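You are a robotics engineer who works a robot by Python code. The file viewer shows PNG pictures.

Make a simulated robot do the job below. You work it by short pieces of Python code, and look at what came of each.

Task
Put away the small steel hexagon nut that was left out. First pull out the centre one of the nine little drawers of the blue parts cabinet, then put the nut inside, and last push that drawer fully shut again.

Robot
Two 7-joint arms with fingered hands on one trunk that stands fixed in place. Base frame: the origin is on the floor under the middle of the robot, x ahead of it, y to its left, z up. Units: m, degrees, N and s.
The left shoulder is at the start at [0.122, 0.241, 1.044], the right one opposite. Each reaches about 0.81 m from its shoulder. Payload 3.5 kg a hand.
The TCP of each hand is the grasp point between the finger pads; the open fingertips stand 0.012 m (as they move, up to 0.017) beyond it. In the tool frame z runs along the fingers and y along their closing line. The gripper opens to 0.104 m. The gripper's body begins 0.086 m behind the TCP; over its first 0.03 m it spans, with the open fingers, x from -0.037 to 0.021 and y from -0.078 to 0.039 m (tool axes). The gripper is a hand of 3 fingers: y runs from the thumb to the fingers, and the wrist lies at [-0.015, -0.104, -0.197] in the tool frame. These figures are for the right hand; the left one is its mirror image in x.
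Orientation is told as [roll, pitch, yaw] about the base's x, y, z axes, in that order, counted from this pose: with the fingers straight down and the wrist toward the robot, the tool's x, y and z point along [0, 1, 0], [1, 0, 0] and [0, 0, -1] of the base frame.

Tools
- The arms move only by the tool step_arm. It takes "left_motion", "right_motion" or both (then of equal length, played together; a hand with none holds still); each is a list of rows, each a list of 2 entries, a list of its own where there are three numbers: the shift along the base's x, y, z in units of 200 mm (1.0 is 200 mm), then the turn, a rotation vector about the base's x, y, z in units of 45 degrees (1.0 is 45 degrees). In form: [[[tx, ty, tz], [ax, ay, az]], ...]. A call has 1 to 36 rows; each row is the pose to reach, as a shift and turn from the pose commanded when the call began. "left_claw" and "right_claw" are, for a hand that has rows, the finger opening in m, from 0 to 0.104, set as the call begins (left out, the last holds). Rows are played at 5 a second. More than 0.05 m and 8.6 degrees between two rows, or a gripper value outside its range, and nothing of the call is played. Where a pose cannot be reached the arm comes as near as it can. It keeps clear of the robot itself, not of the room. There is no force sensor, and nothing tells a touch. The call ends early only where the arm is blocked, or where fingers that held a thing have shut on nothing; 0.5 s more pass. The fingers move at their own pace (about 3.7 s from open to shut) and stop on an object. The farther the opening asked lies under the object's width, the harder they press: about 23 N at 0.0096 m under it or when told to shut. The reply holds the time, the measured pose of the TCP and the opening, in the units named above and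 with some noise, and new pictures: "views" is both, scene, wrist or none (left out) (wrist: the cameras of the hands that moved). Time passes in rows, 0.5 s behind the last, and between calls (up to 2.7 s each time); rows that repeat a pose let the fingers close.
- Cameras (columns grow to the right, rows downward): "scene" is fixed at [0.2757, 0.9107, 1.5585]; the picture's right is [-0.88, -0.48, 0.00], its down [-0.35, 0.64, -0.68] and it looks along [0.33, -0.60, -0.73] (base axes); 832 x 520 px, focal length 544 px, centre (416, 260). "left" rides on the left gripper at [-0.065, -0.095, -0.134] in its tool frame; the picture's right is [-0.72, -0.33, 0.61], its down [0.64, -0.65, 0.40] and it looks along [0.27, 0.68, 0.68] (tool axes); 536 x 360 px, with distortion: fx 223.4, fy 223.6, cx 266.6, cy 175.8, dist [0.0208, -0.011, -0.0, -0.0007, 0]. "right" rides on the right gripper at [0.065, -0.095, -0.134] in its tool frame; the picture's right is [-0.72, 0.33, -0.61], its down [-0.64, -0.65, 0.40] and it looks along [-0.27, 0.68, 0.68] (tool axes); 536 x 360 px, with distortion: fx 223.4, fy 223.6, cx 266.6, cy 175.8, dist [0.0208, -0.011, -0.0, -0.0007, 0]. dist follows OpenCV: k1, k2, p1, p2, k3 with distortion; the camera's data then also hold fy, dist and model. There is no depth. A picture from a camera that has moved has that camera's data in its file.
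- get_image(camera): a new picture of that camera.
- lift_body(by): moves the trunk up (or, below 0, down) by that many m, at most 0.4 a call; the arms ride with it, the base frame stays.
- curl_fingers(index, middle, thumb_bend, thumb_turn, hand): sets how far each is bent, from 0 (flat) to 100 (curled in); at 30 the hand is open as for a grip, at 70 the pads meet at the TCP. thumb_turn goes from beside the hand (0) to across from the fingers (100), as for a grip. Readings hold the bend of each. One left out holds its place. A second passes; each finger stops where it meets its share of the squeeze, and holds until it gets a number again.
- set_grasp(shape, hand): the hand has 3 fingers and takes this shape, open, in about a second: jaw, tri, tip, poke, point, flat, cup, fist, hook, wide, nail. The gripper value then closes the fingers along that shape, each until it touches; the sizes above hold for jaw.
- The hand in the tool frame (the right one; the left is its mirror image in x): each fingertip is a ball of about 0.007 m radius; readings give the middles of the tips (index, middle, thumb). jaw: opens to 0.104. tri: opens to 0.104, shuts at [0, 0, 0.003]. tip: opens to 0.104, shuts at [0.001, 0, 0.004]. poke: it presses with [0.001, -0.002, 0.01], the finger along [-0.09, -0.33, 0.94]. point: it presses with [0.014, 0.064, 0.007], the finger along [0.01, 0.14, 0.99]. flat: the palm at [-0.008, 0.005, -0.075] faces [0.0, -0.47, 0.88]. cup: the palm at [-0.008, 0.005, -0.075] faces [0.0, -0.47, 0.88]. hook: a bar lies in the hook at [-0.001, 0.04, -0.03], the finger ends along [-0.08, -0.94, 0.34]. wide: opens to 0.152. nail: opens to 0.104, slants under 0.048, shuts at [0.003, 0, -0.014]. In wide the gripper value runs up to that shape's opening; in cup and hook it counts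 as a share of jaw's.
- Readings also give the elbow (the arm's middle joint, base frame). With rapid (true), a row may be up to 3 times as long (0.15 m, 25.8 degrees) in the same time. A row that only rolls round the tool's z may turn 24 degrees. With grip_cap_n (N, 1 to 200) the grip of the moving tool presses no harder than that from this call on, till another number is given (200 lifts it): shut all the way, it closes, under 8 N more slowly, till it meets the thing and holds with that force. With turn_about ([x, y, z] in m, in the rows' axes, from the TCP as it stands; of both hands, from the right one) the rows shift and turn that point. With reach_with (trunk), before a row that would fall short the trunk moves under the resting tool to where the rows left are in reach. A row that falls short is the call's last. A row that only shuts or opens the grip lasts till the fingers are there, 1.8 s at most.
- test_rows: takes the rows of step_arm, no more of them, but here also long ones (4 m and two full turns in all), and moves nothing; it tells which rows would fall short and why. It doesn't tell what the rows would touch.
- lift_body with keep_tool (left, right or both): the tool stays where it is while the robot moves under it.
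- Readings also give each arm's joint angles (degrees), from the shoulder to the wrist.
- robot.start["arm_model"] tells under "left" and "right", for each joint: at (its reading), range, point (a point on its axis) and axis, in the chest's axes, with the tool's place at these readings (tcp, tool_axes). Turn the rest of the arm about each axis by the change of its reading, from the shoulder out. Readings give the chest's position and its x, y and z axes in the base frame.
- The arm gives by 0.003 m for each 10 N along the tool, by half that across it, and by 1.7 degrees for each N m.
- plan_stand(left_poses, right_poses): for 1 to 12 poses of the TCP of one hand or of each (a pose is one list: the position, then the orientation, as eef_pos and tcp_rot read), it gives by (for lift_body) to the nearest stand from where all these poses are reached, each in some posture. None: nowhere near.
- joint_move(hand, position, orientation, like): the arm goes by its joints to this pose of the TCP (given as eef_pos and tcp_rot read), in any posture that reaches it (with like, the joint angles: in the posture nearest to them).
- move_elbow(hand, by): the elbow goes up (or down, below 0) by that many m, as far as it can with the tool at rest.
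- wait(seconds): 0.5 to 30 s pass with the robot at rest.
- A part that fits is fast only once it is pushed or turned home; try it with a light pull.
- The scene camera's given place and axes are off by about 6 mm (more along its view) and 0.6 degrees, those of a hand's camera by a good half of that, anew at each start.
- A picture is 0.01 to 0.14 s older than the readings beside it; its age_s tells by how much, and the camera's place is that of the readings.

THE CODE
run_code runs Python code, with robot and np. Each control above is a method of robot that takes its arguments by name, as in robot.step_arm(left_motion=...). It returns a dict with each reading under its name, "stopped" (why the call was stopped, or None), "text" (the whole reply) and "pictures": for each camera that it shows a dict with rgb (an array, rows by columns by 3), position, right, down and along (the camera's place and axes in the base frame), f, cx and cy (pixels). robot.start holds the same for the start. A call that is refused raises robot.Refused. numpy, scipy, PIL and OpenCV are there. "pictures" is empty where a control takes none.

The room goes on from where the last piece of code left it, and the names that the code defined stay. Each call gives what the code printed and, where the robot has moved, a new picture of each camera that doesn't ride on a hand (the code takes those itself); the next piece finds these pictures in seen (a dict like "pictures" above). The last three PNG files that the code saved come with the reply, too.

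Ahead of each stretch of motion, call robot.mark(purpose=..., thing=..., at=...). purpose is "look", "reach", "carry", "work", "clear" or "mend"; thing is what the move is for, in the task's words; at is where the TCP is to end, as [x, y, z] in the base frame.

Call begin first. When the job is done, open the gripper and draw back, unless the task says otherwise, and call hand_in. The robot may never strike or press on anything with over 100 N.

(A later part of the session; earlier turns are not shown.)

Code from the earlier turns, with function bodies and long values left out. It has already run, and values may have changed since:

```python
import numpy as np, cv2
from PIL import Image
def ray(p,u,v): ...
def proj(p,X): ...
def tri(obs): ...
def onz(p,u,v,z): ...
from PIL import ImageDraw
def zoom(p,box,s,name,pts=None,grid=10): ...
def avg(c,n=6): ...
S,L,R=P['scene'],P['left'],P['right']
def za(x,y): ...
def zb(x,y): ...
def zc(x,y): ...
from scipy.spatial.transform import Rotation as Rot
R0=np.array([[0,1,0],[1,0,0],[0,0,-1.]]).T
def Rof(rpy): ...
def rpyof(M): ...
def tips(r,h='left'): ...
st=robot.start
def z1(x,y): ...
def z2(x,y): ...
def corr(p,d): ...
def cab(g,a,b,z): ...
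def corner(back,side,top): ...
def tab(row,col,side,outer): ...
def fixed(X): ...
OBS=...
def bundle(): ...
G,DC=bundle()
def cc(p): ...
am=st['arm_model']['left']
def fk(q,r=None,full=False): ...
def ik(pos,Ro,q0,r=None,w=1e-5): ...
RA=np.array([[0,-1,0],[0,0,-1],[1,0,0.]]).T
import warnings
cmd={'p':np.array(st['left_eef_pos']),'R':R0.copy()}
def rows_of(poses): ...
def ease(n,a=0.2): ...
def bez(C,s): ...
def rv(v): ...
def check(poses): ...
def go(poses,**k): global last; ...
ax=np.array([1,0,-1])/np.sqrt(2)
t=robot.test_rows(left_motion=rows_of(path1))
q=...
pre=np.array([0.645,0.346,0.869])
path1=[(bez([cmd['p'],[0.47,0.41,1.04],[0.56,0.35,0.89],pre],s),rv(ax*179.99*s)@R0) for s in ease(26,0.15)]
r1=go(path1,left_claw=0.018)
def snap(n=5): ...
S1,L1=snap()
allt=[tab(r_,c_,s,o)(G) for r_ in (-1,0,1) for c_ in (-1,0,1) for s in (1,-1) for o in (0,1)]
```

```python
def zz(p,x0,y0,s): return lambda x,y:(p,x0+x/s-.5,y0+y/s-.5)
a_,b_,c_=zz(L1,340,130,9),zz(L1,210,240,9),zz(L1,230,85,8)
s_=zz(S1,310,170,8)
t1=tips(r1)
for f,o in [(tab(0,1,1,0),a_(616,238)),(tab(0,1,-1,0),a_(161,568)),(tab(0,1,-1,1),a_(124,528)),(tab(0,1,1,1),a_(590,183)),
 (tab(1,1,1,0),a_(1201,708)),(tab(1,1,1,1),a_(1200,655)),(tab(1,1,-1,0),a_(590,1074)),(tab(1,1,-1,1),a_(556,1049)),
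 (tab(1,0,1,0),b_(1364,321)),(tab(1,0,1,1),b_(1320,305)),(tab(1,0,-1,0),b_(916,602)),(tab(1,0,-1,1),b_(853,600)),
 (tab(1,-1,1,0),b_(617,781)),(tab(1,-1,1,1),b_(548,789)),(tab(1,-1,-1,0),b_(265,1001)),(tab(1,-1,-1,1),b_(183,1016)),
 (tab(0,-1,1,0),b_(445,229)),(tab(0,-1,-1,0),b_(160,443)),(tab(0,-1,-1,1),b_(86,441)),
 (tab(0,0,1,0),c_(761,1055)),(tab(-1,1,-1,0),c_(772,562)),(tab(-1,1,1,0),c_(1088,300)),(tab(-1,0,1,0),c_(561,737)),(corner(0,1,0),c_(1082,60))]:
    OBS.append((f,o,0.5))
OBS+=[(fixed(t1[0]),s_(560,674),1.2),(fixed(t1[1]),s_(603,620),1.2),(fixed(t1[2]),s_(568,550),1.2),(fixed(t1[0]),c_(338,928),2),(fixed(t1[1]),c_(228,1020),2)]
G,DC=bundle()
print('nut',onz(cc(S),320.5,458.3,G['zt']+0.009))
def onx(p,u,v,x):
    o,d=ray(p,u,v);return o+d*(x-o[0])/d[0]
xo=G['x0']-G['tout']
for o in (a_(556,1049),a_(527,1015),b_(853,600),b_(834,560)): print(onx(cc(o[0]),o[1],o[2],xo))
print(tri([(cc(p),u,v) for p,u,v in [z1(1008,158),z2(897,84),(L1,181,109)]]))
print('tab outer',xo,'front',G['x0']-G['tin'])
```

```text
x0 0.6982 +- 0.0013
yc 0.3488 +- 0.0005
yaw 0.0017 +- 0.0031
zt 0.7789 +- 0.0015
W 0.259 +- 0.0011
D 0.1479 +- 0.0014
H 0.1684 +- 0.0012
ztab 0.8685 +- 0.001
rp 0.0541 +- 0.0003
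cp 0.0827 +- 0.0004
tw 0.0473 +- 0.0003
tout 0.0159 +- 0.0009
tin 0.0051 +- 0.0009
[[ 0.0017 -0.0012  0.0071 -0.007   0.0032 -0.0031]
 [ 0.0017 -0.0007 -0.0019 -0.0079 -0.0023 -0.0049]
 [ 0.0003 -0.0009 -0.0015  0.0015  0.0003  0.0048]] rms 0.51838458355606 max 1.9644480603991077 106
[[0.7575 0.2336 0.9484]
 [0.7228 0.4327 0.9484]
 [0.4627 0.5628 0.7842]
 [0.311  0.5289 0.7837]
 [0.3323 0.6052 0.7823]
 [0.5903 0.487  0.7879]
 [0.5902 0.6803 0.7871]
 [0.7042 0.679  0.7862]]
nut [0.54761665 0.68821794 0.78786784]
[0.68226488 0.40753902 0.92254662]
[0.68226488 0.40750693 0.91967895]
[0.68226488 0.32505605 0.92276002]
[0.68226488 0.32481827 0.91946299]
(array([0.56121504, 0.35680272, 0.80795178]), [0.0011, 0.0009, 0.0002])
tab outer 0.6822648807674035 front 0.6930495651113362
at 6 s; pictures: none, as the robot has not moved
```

```python
def line(p,M,n,a=0.3,via=()):
    d=Rot.from_matrix(M@cmd['R'].T).as_rotvec()
    return [(bez([cmd['p'],*via,p],s),Rot.from_rotvec(d*s).as_matrix()@cmd['R']) for s in ease(n,a)]
RG=rv([0,2,0])@RA
print(RG.round(3))
pg=np.array([0.6822,0.3488,0.8670])
robot.mark(purpose='reach',thing='centre drawer of the blue parts cabinet',at=pg.tolist())
r2=go(line(pg,RG,5,via=[[0.662,0.3488,0.867]]))
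S2,L2=snap()
zoom(L2,(200,130,380,290),7,'a.png',proj(cc(L2),[tab(0,0,s,o)(G) for s in (1,-1) for o in (0,1)]+list(tips(r2))))
zoom(S2,(320,200,420,290),12,'b.png',proj(cc(S2),tips(r2)))
print(tips(r2))
```

```text
[[ 0.    -0.035  0.999]
 [-1.     0.     0.   ]
 [ 0.    -0.999 -0.035]]
clock: 7.0
left_eef_pos: [0.6822, 0.3494, 0.8661]
left_tcp_rot: [0.3, 87.9, -179.6]
left_grip_width: 0.0175
left_shape: jaw
left_bend: [63.0, 63.0, 63.0, 100.0]
left_fingertips: [[-0.007, 0.0167, 0.0042], [0.0112, 0.0156, 0.0038], [-0.0003, -0.0166, 0.0031]]
left_joint angles: [-34.0, 136.6, 19.0, 108.9, 22.9, -29.4, -65.6]
left_elbow: [0.3111, 0.4398, 1.1686]
right_eef_pos: [0.515, 0.0312, 1.1101]
right_tcp_rot: [0.0, 0.0, 0.1]
right_grip_width: 0.1037
right_shape: jaw
right_bend: [30.0, 30.0, 30.0, 97.0]
right_fingertips: [[0.006, 0.0583, 0.0027], [-0.0103, 0.0593, 0.0037], [-0.0001, -0.0586, 0.002]]
right_joint angles: [133.7, 4.4, -70.5, 84.6, -102.1, 107.5, -103.4]
right_elbow: [0.3898, -0.2374, 1.1907]
left joints allow a turn about the tool's z of: [100.0, -60.0]
trunk travel left (down, up): [-0.144, 0.61]
chest position: [0.1016, 0.0, 1.051]
chest axes: [[0.9586, 0.0, -0.2848], [0.0, 1.0, -0.0001], [0.2848, 0.0, 0.9586]]
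[[0.685773   0.35640303 0.84925597]
 [0.6854454  0.33820264 0.85037338]
 [0.68590566 0.34970964 0.8825752 ]]
at 7 s; pictures: scene, a.png, b.png
```

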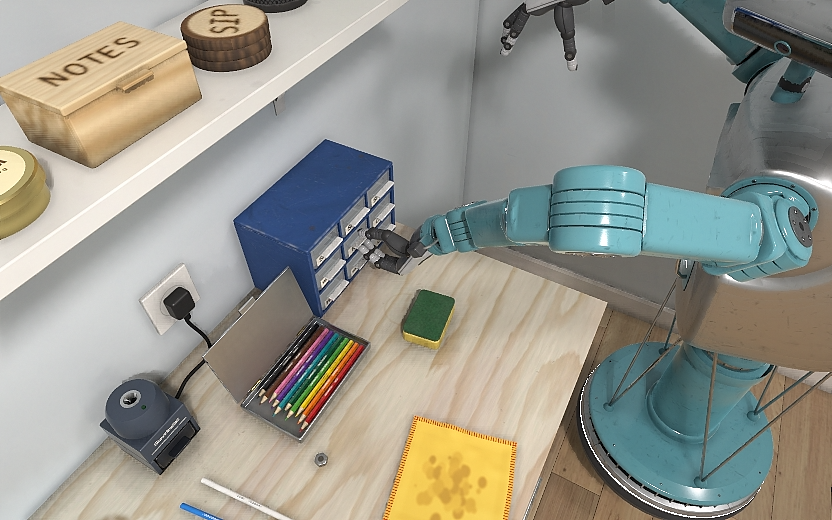

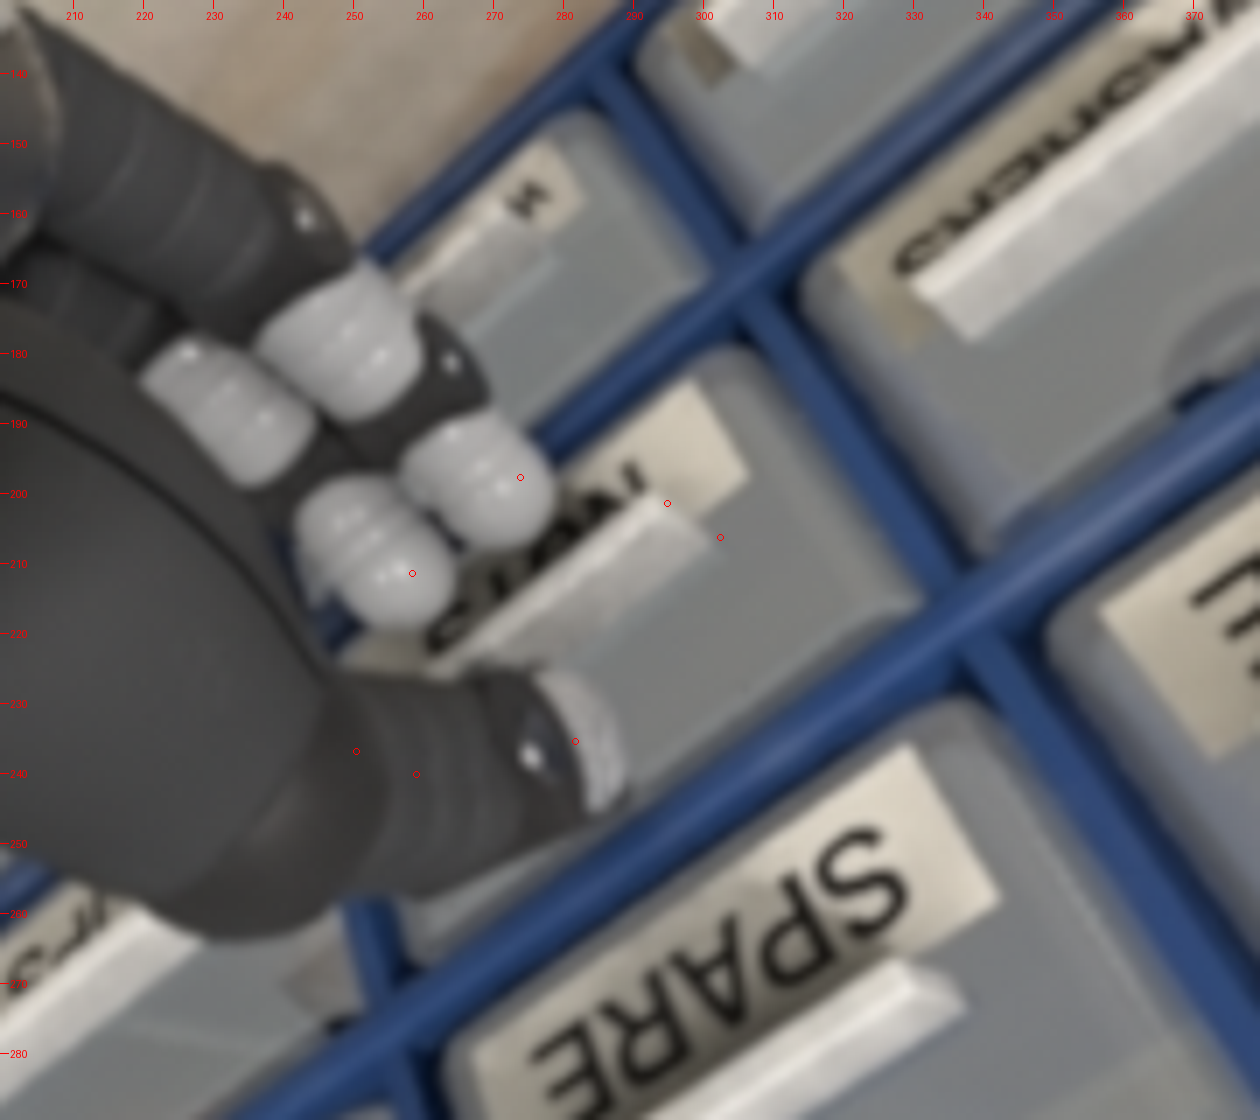

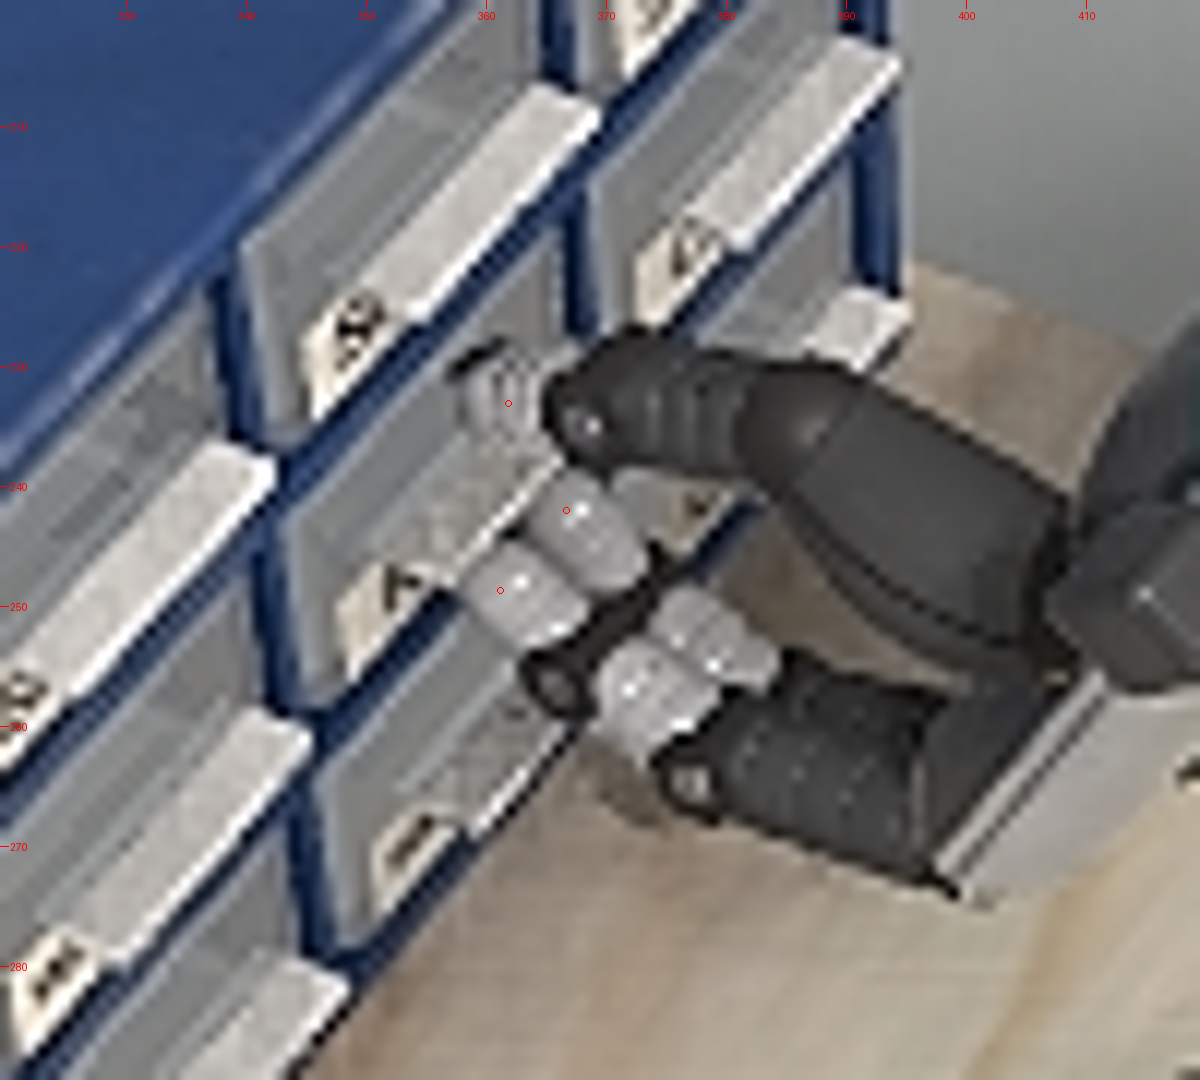

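```python
pg=np.array([0.6832,0.3485,0.8675])
robot.mark(purpose='reach',thing='centre drawer of the blue parts cabinet',at=pg.tolist())
r3=go([(pg,RG)]*4,left_claw=0.0,grip_cap_n=15)
S3,L3=snap()
zoom(L3,(200,130,380,290),7,'a.png',proj(cc(L3),[tab(0,0,s,o)(G) for s in (1,-1) for o in (0,1)]+list(tips(r3))))
zoom(S3,(320,200,420,290),12,'b.png',proj(cc(S3),tips(r3)))
print(tips(r3))
```

```text
clock: 8.3
left_eef_pos: [0.6837, 0.3495, 0.8671]
left_tcp_rot: [0.4, 88.0, -179.6]
left_grip_width: 0.0017
left_shape: jaw
left_bend: [71.0, 71.0, 69.0, 100.0]
left_fingertips: [[-0.0051, 0.0035, 0.0041], [0.0116, 0.0053, 0.003], [-0.0001, -0.0079, 0.002]]
left_joint angles: [-34.1, 136.0, 19.9, 108.7, 24.0, -29.6, -67.4]
left_elbow: [0.3096, 0.4432, 1.1631]
right_eef_pos: [0.5149, 0.0311, 1.1101]
right_tcp_rot: [0.0, 0.0, 0.1]
right_grip_width: 0.1037
right_shape: jaw
right_bend: [30.0, 30.0, 30.0, 97.0]
right_fingertips: [[0.006, 0.0583, 0.0027], [-0.0103, 0.0593, 0.0037], [-0.0001, -0.0586, 0.002]]
right_joint angles: [133.9, 4.4, -70.4, 84.5, -102.0, 107.5, -103.4]
right_elbow: [0.3898, -0.2374, 1.1907]
left joints allow a turn about the tool's z of: [100.0, -60.0]
trunk travel left (down, up): [-0.144, 0.61]
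chest position: [0.1024, 0.0, 1.049]
chest axes: [[0.9583, 0.0, -0.2859], [0.0, 1.0, 0.0001], [0.2859, -0.0001, 0.9583]]
[[0.68767534 0.35459913 0.86345781]
 [0.68651326 0.3378987  0.86170136]
 [0.68597448 0.34960192 0.87492537]]
at 8 s; pictures: scene, a.png, b.png
```

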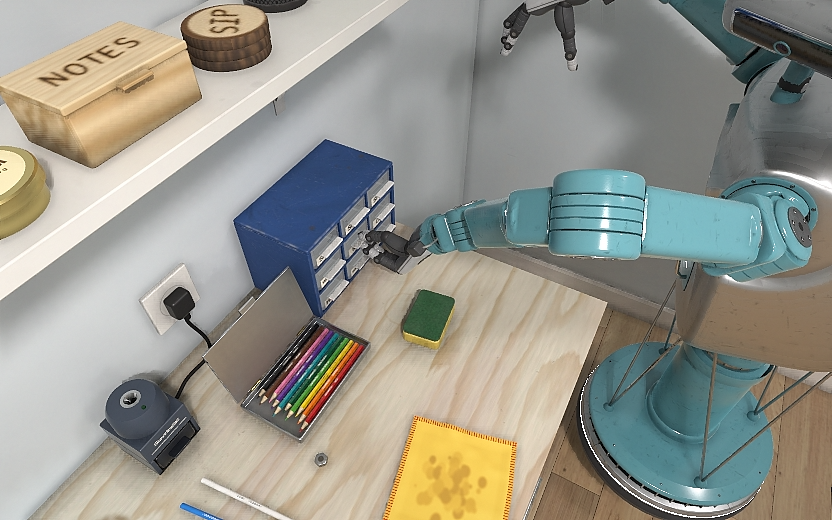

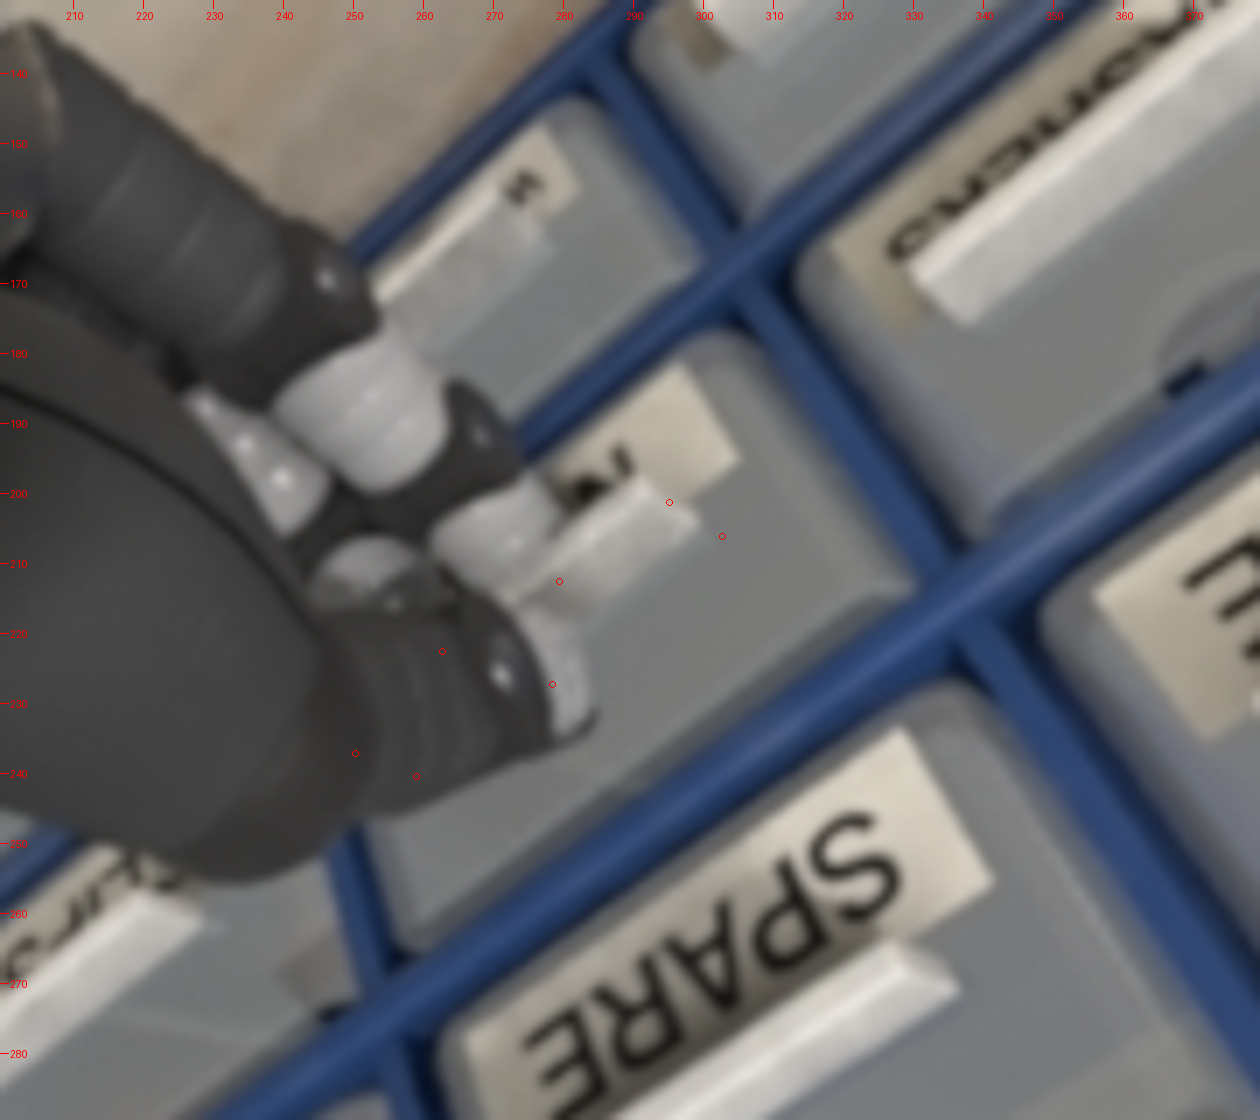

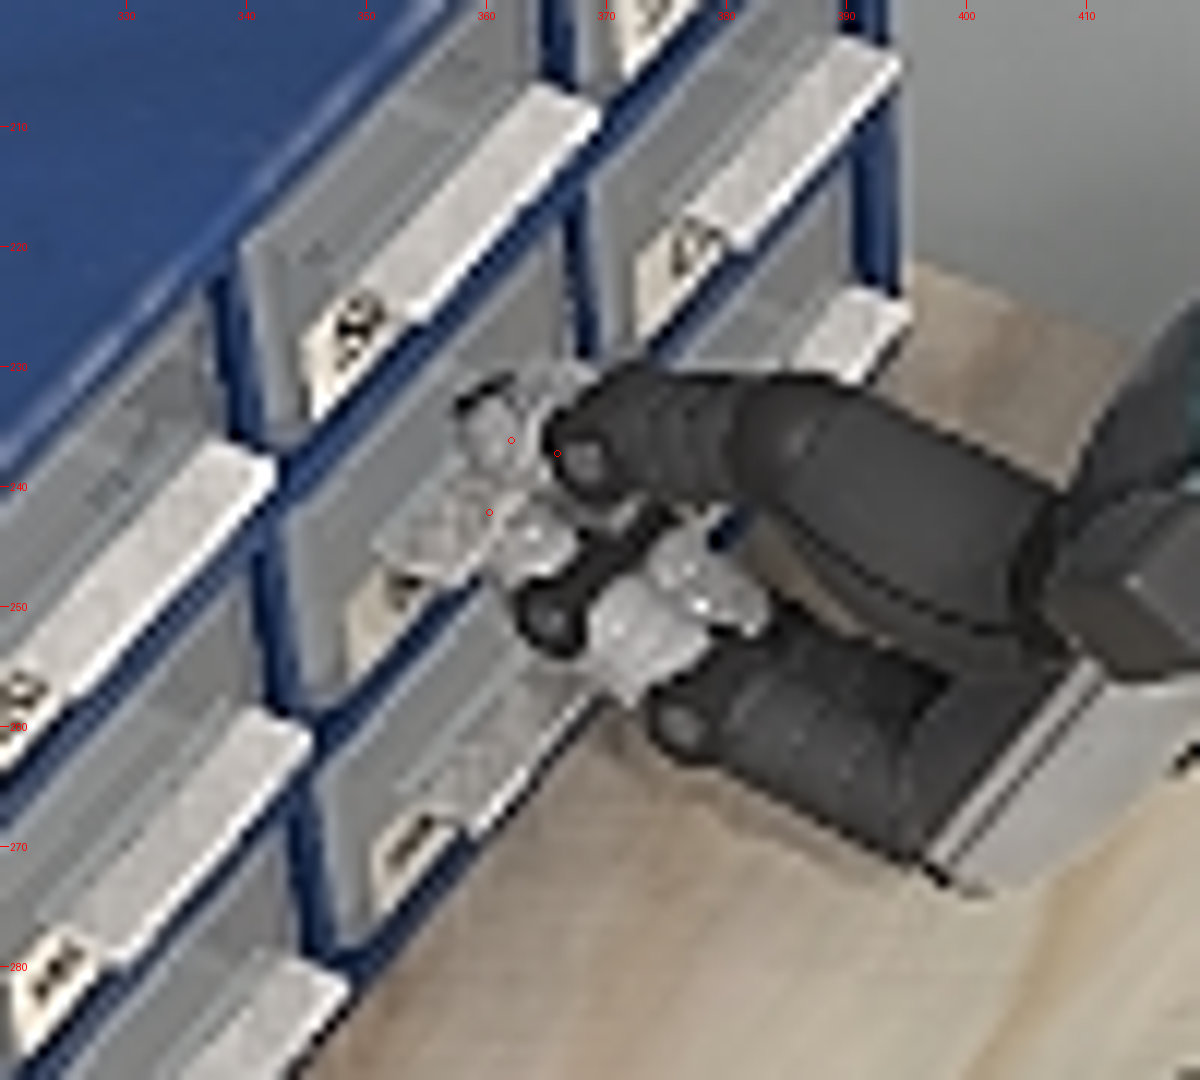

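```python
po=pg+np.array([-0.092,0,0])
robot.mark(purpose='work',thing='centre drawer of the blue parts cabinet',at=po.tolist())
r4=go(line(po,RG,12))
S4,L4=snap()
zoom(L4,(0,0,536,360),3,'a.png',grid=20)
zoom(S4,(310,190,470,330),8,'b.png',proj(cc(S4),tips(r4)))
print(tips(r4))
```

```text
clock: 11.2
left_eef_pos: [0.5918, 0.3488, 0.8677]
left_tcp_rot: [0.3, 88.0, -179.6]
left_grip_width: 0.0009
left_shape: jaw
left_bend: [71.0, 71.0, 69.0, 100.0]
left_fingertips: [[-0.0051, 0.0035, 0.0041], [0.0103, 0.0049, 0.003], [-0.0001, -0.0079, 0.002]]
left_joint angles: [-22.0, 124.3, 10.7, 130.0, 17.0, -41.1, -68.6]
left_elbow: [0.2557, 0.4879, 1.1623]
right_eef_pos: [0.515, 0.0311, 1.1101]
right_tcp_rot: [0.0, 0.0, 0.1]
right_grip_width: 0.1037
right_shape: jaw
right_bend: [30.0, 30.0, 30.0, 97.0]
right_fingertips: [[0.006, 0.0583, 0.0027], [-0.0103, 0.0593, 0.0037], [-0.0001, -0.0586, 0.002]]
right_joint angles: [133.9, 4.4, -70.4, 84.5, -102.0, 107.5, -103.4]
right_elbow: [0.3898, -0.2374, 1.1907]
left joints allow a turn about the tool's z of: [100.0, -170.0]
trunk travel left (down, up): [-0.144, 0.61]
chest position: [0.1025, 0.0001, 1.0489]
chest axes: [[0.9582, 0.0, -0.286], [0.0, 1.0, 0.0], [0.286, 0.0, 0.9582]]
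[[0.59576643 0.35390628 0.86405811]
 [0.59464517 0.33850405 0.86270017]
 [0.5940743  0.34890541 0.87552537]]
at 11 s; pictures: scene, a.png, b.png
```

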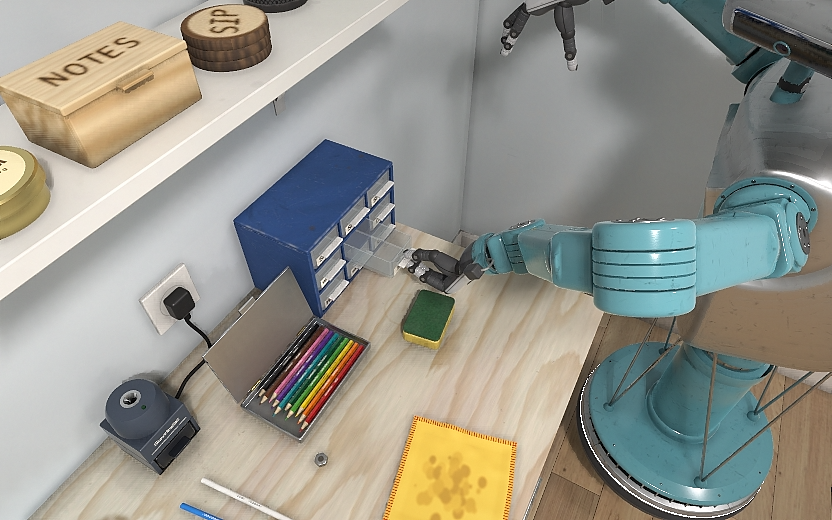

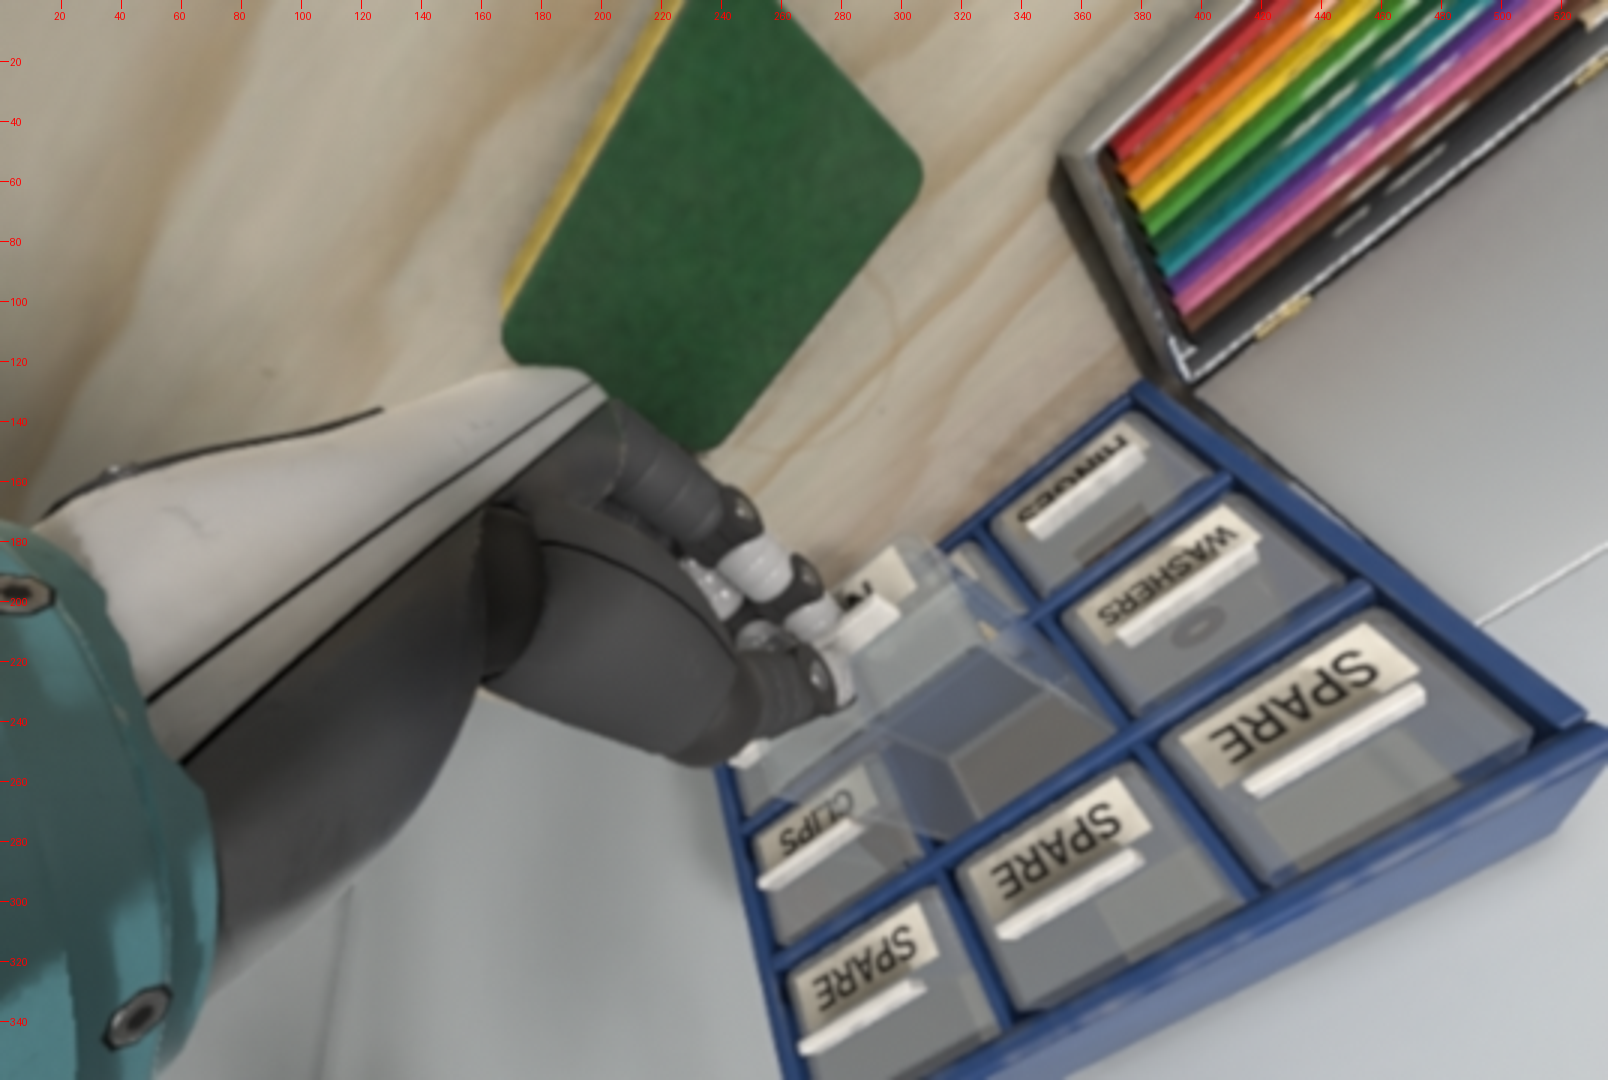

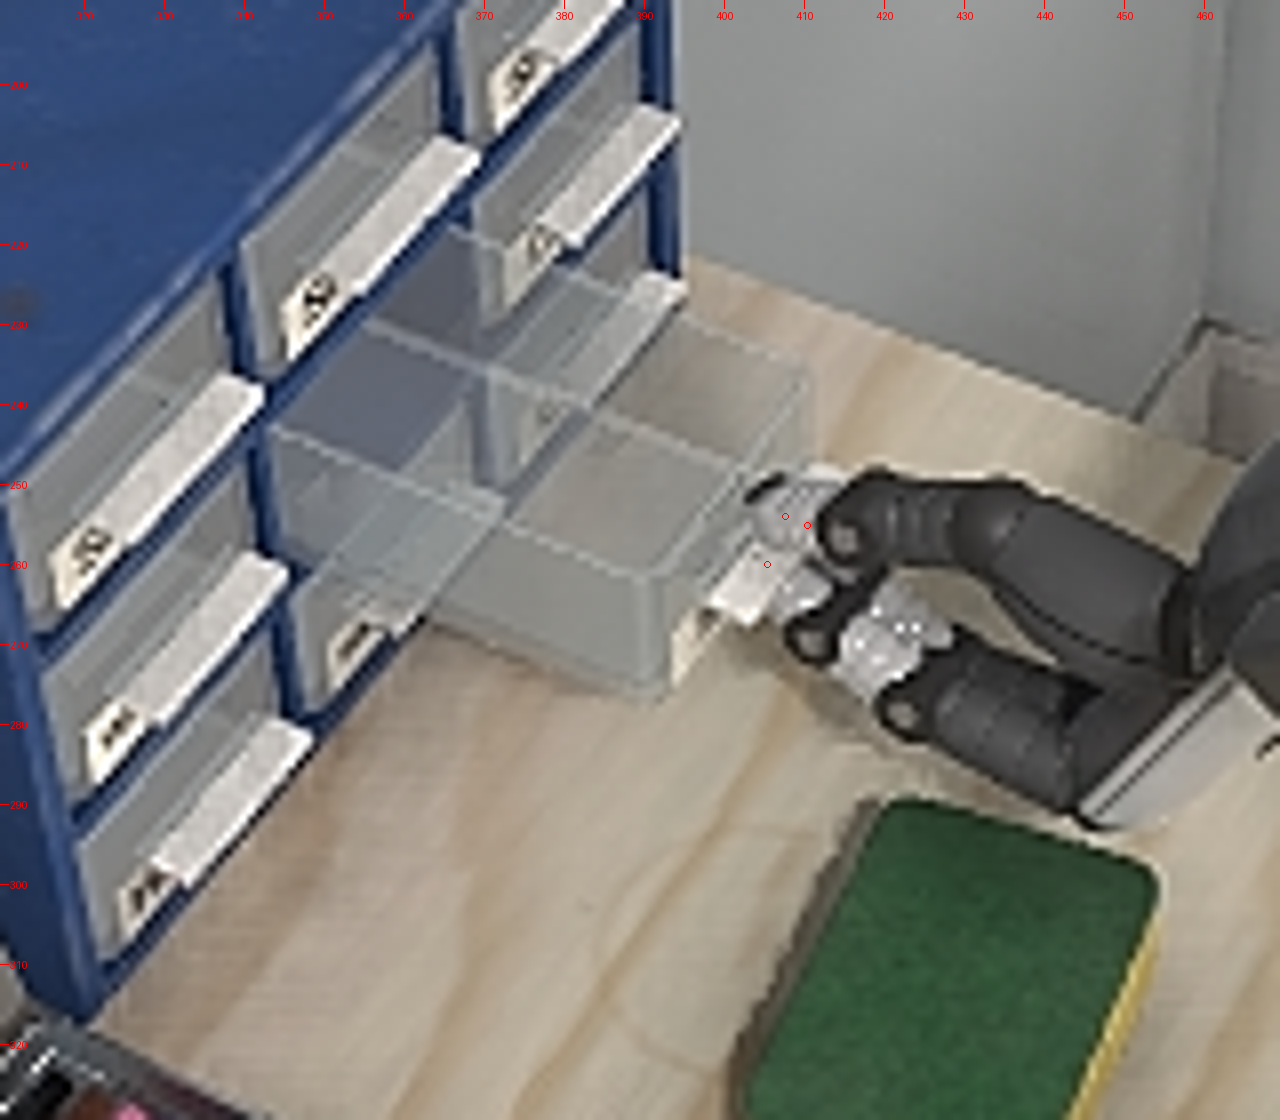

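```python
s4=zz(S4,310,190,8)
def ony(p,u,v,y):
    o,d=ray(p,u,v);return o+d*(y-o[1])/d[1]
def C(o): return (cc(o[0]),o[1],o[2])
for k,xy in dict(ftl=(655,585),fbl=(662,702),ftr=(811,364)).items(): print(k,onx(*C(s4(*xy)),0.6005))
print('line',ony(*C(s4(365,320)),0.313),ony(*C(s4(735,468)),0.313),ony(*C(s4(365,320)),0.349))
def wire(p,box,s,name,segs,pts=None):
    zoom(p,box,s,name,pts);im=Image.open(name);d=ImageDraw.Draw(im)
    for a,b in segs:
        uv=proj(cc(p),np.linspace(a,b,12));d.line([((u-box[0]+.5)*s,(v-box[1]+.5)*s) for u,v in uv],fill='red')
    im.save(name)
def boxsegs(x,y,z):
    o=[]
    for a in (0,1):
        for b in (0,1):
            o+=[([x[0],y[a],z[b]],[x[1],y[a],z[b]]),([x[a],y[0],z[b]],[x[a],y[1],z[b]]),([x[a],y[b],z[0]],[x[a],y[b],z[1]])]
    return o
sg=boxsegs((0.6005,0.745),(0.311,0.386),(0.839,0.884))
wire(S4,(330,200,430,290),12,'a.png',sg)
wire(L4,(220,160,400,300),7,'b.png',sg)
zoom(L4,(220,160,400,300),7,'c.png')
```

```text
ftl [0.6005     0.39221368 0.89179668]
fbl [0.6005     0.39141872 0.85419456]
ftr [0.6005     0.32605049 0.89848576]
line [0.72771737 0.313      0.84080708] [0.6276844  0.313      0.84095931] [0.70030031 0.349      0.88419891]
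at 11 s; pictures: a.png, b.png, c.png
```

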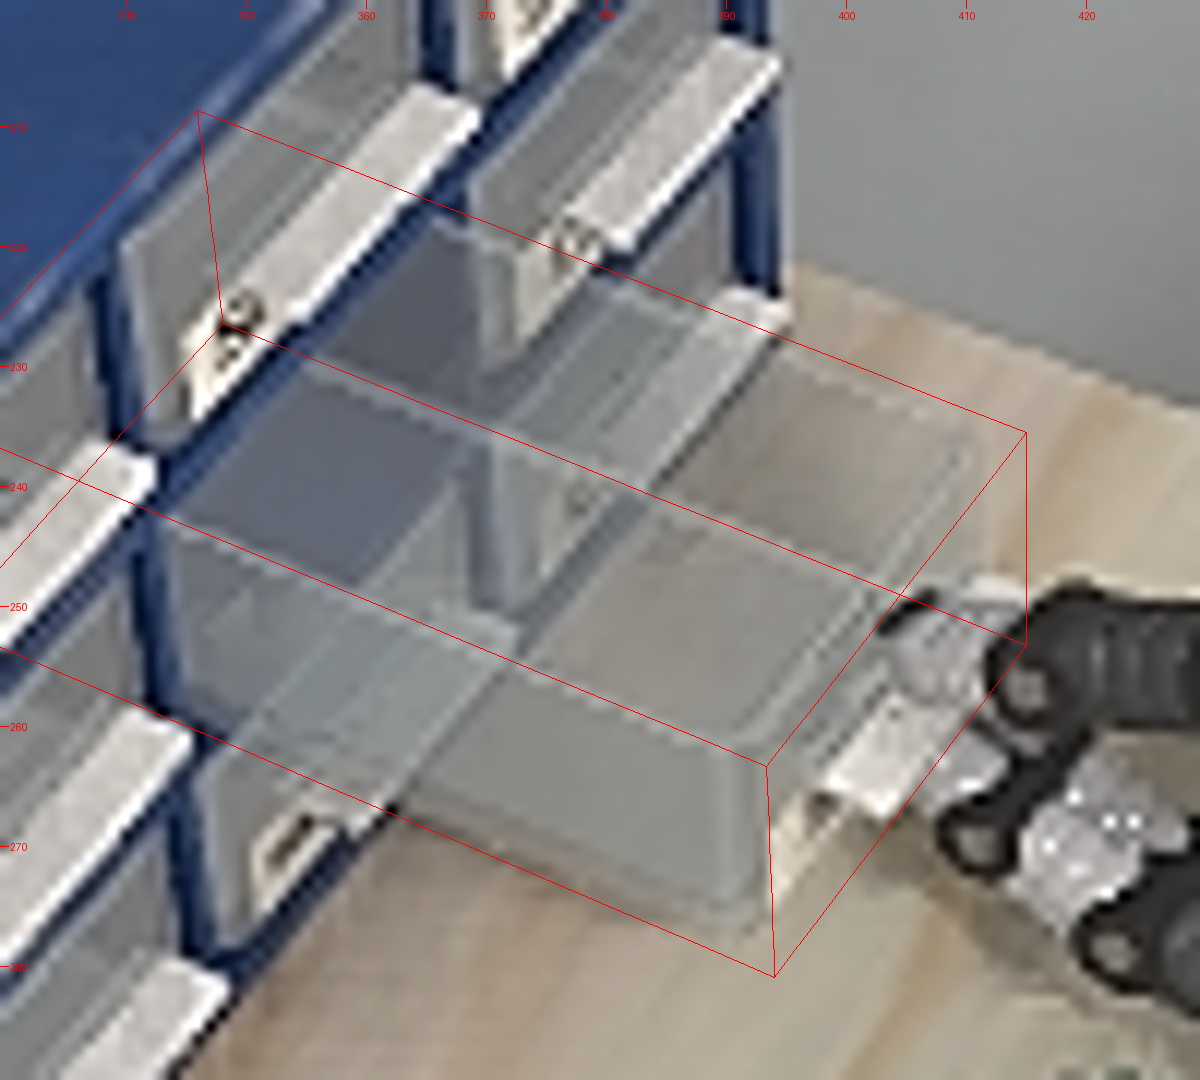

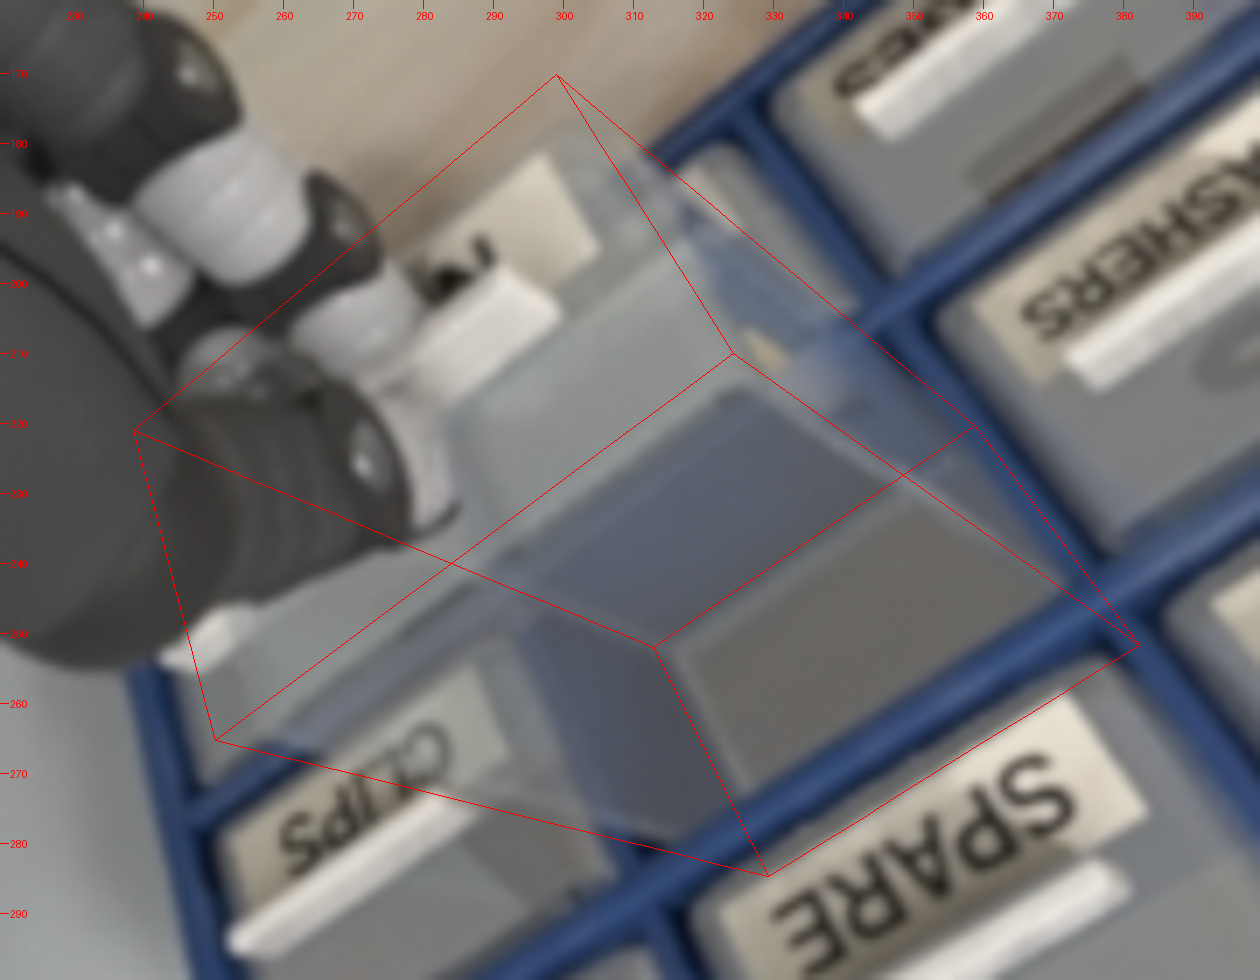

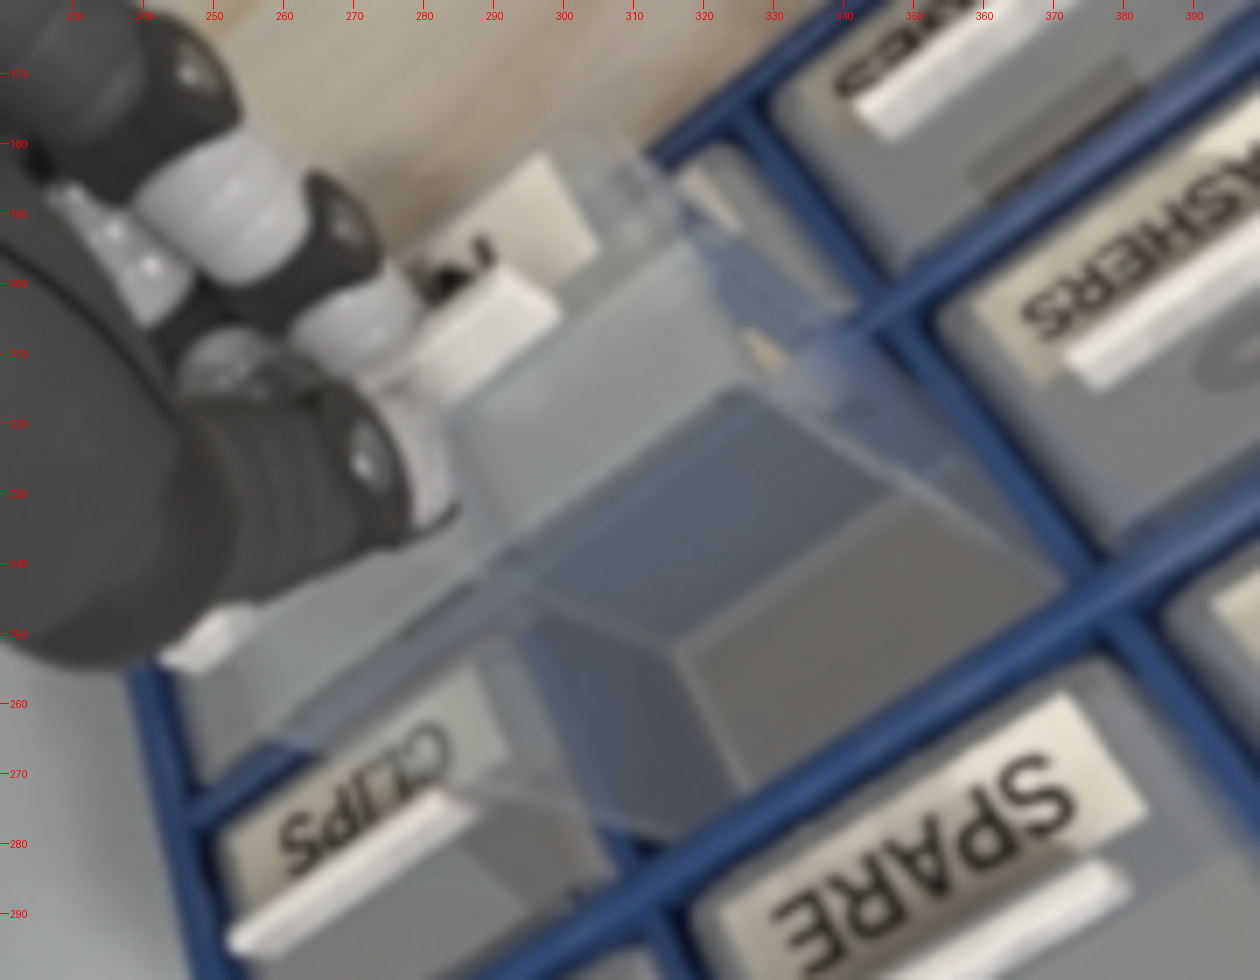

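```python
po=pg+np.array([-0.104,0,0])
robot.mark(purpose='work',thing='centre drawer of the blue parts cabinet',at=po.tolist())
r5=go(line(po,RG,3))
S5,L5=snap()
sg=boxsegs((0.592,0.733),(0.313,0.385),(0.841,0.884))
wire(S5,(330,200,440,290),11,'a.png',sg)
wire(L5,(220,160,400,300),7,'b.png',sg,proj(cc(L5),allt))
def shift(a,b,box):
    g=lambda p:cv2.cvtColor(p['rgb'][box[1]:box[3],box[0]:box[2]],cv2.COLOR_RGB2GRAY).astype(np.float32)
    w=np.eye(2,3,dtype=np.float32)
    c,w=cv2.findTransformECC(g(a),g(b),w,cv2.MOTION_TRANSLATION,(3,100,1e-6),None,1)
    return w[:,2].round(2),round(c,3)
print('cabinet',shift(S,S5,(300,135,398,200)),'sponge',shift(S,S5,(398,310,460,355)))
```

```text
clock: 12.2
left_eef_pos: [0.5799, 0.3488, 0.8666]
left_tcp_rot: [-0.3, 88.0, 179.7]
left_grip_width: 0.001
left_shape: jaw
left_bend: [71.0, 71.0, 69.0, 100.0]
left_fingertips: [[-0.0051, 0.0035, 0.0041], [0.0103, 0.0049, 0.003], [0.0001, -0.0093, 0.0017]]
left_joint angles: [-20.2, 122.7, 8.9, 132.4, 15.9, -42.5, -69.0]
left_elbow: [0.2464, 0.489, 1.1627]
right_eef_pos: [0.5149, 0.031, 1.1102]
right_tcp_rot: [0.0, 0.0, 0.1]
right_grip_width: 0.1037
right_shape: jaw
right_bend: [30.0, 30.0, 30.0, 97.0]
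right_fingertips: [[0.006, 0.0583, 0.0027], [-0.0103, 0.0593, 0.0037], [-0.0001, -0.0586, 0.002]]
right_joint angles: [133.9, 4.4, -70.4, 84.5, -102.0, 107.5, -103.4]
right_elbow: [0.3898, -0.2374, 1.1907]
left joints allow a turn about the tool's z of: [90.0, -320.0]
trunk travel left (down, up): [-0.144, 0.61]
chest position: [0.1023, 0.0, 1.049]
chest axes: [[0.9583, 0.0, -0.2858], [0.0, 1.0, 0.0001], [0.2858, -0.0001, 0.9583]]
cabinet (array([-0.02, -0.  ], dtype=float32), 0.999) sponge (array([ 0.09, -0.02], dtype=float32), 0.994)
at 12 s; pictures: scene, a.png, b.png
```

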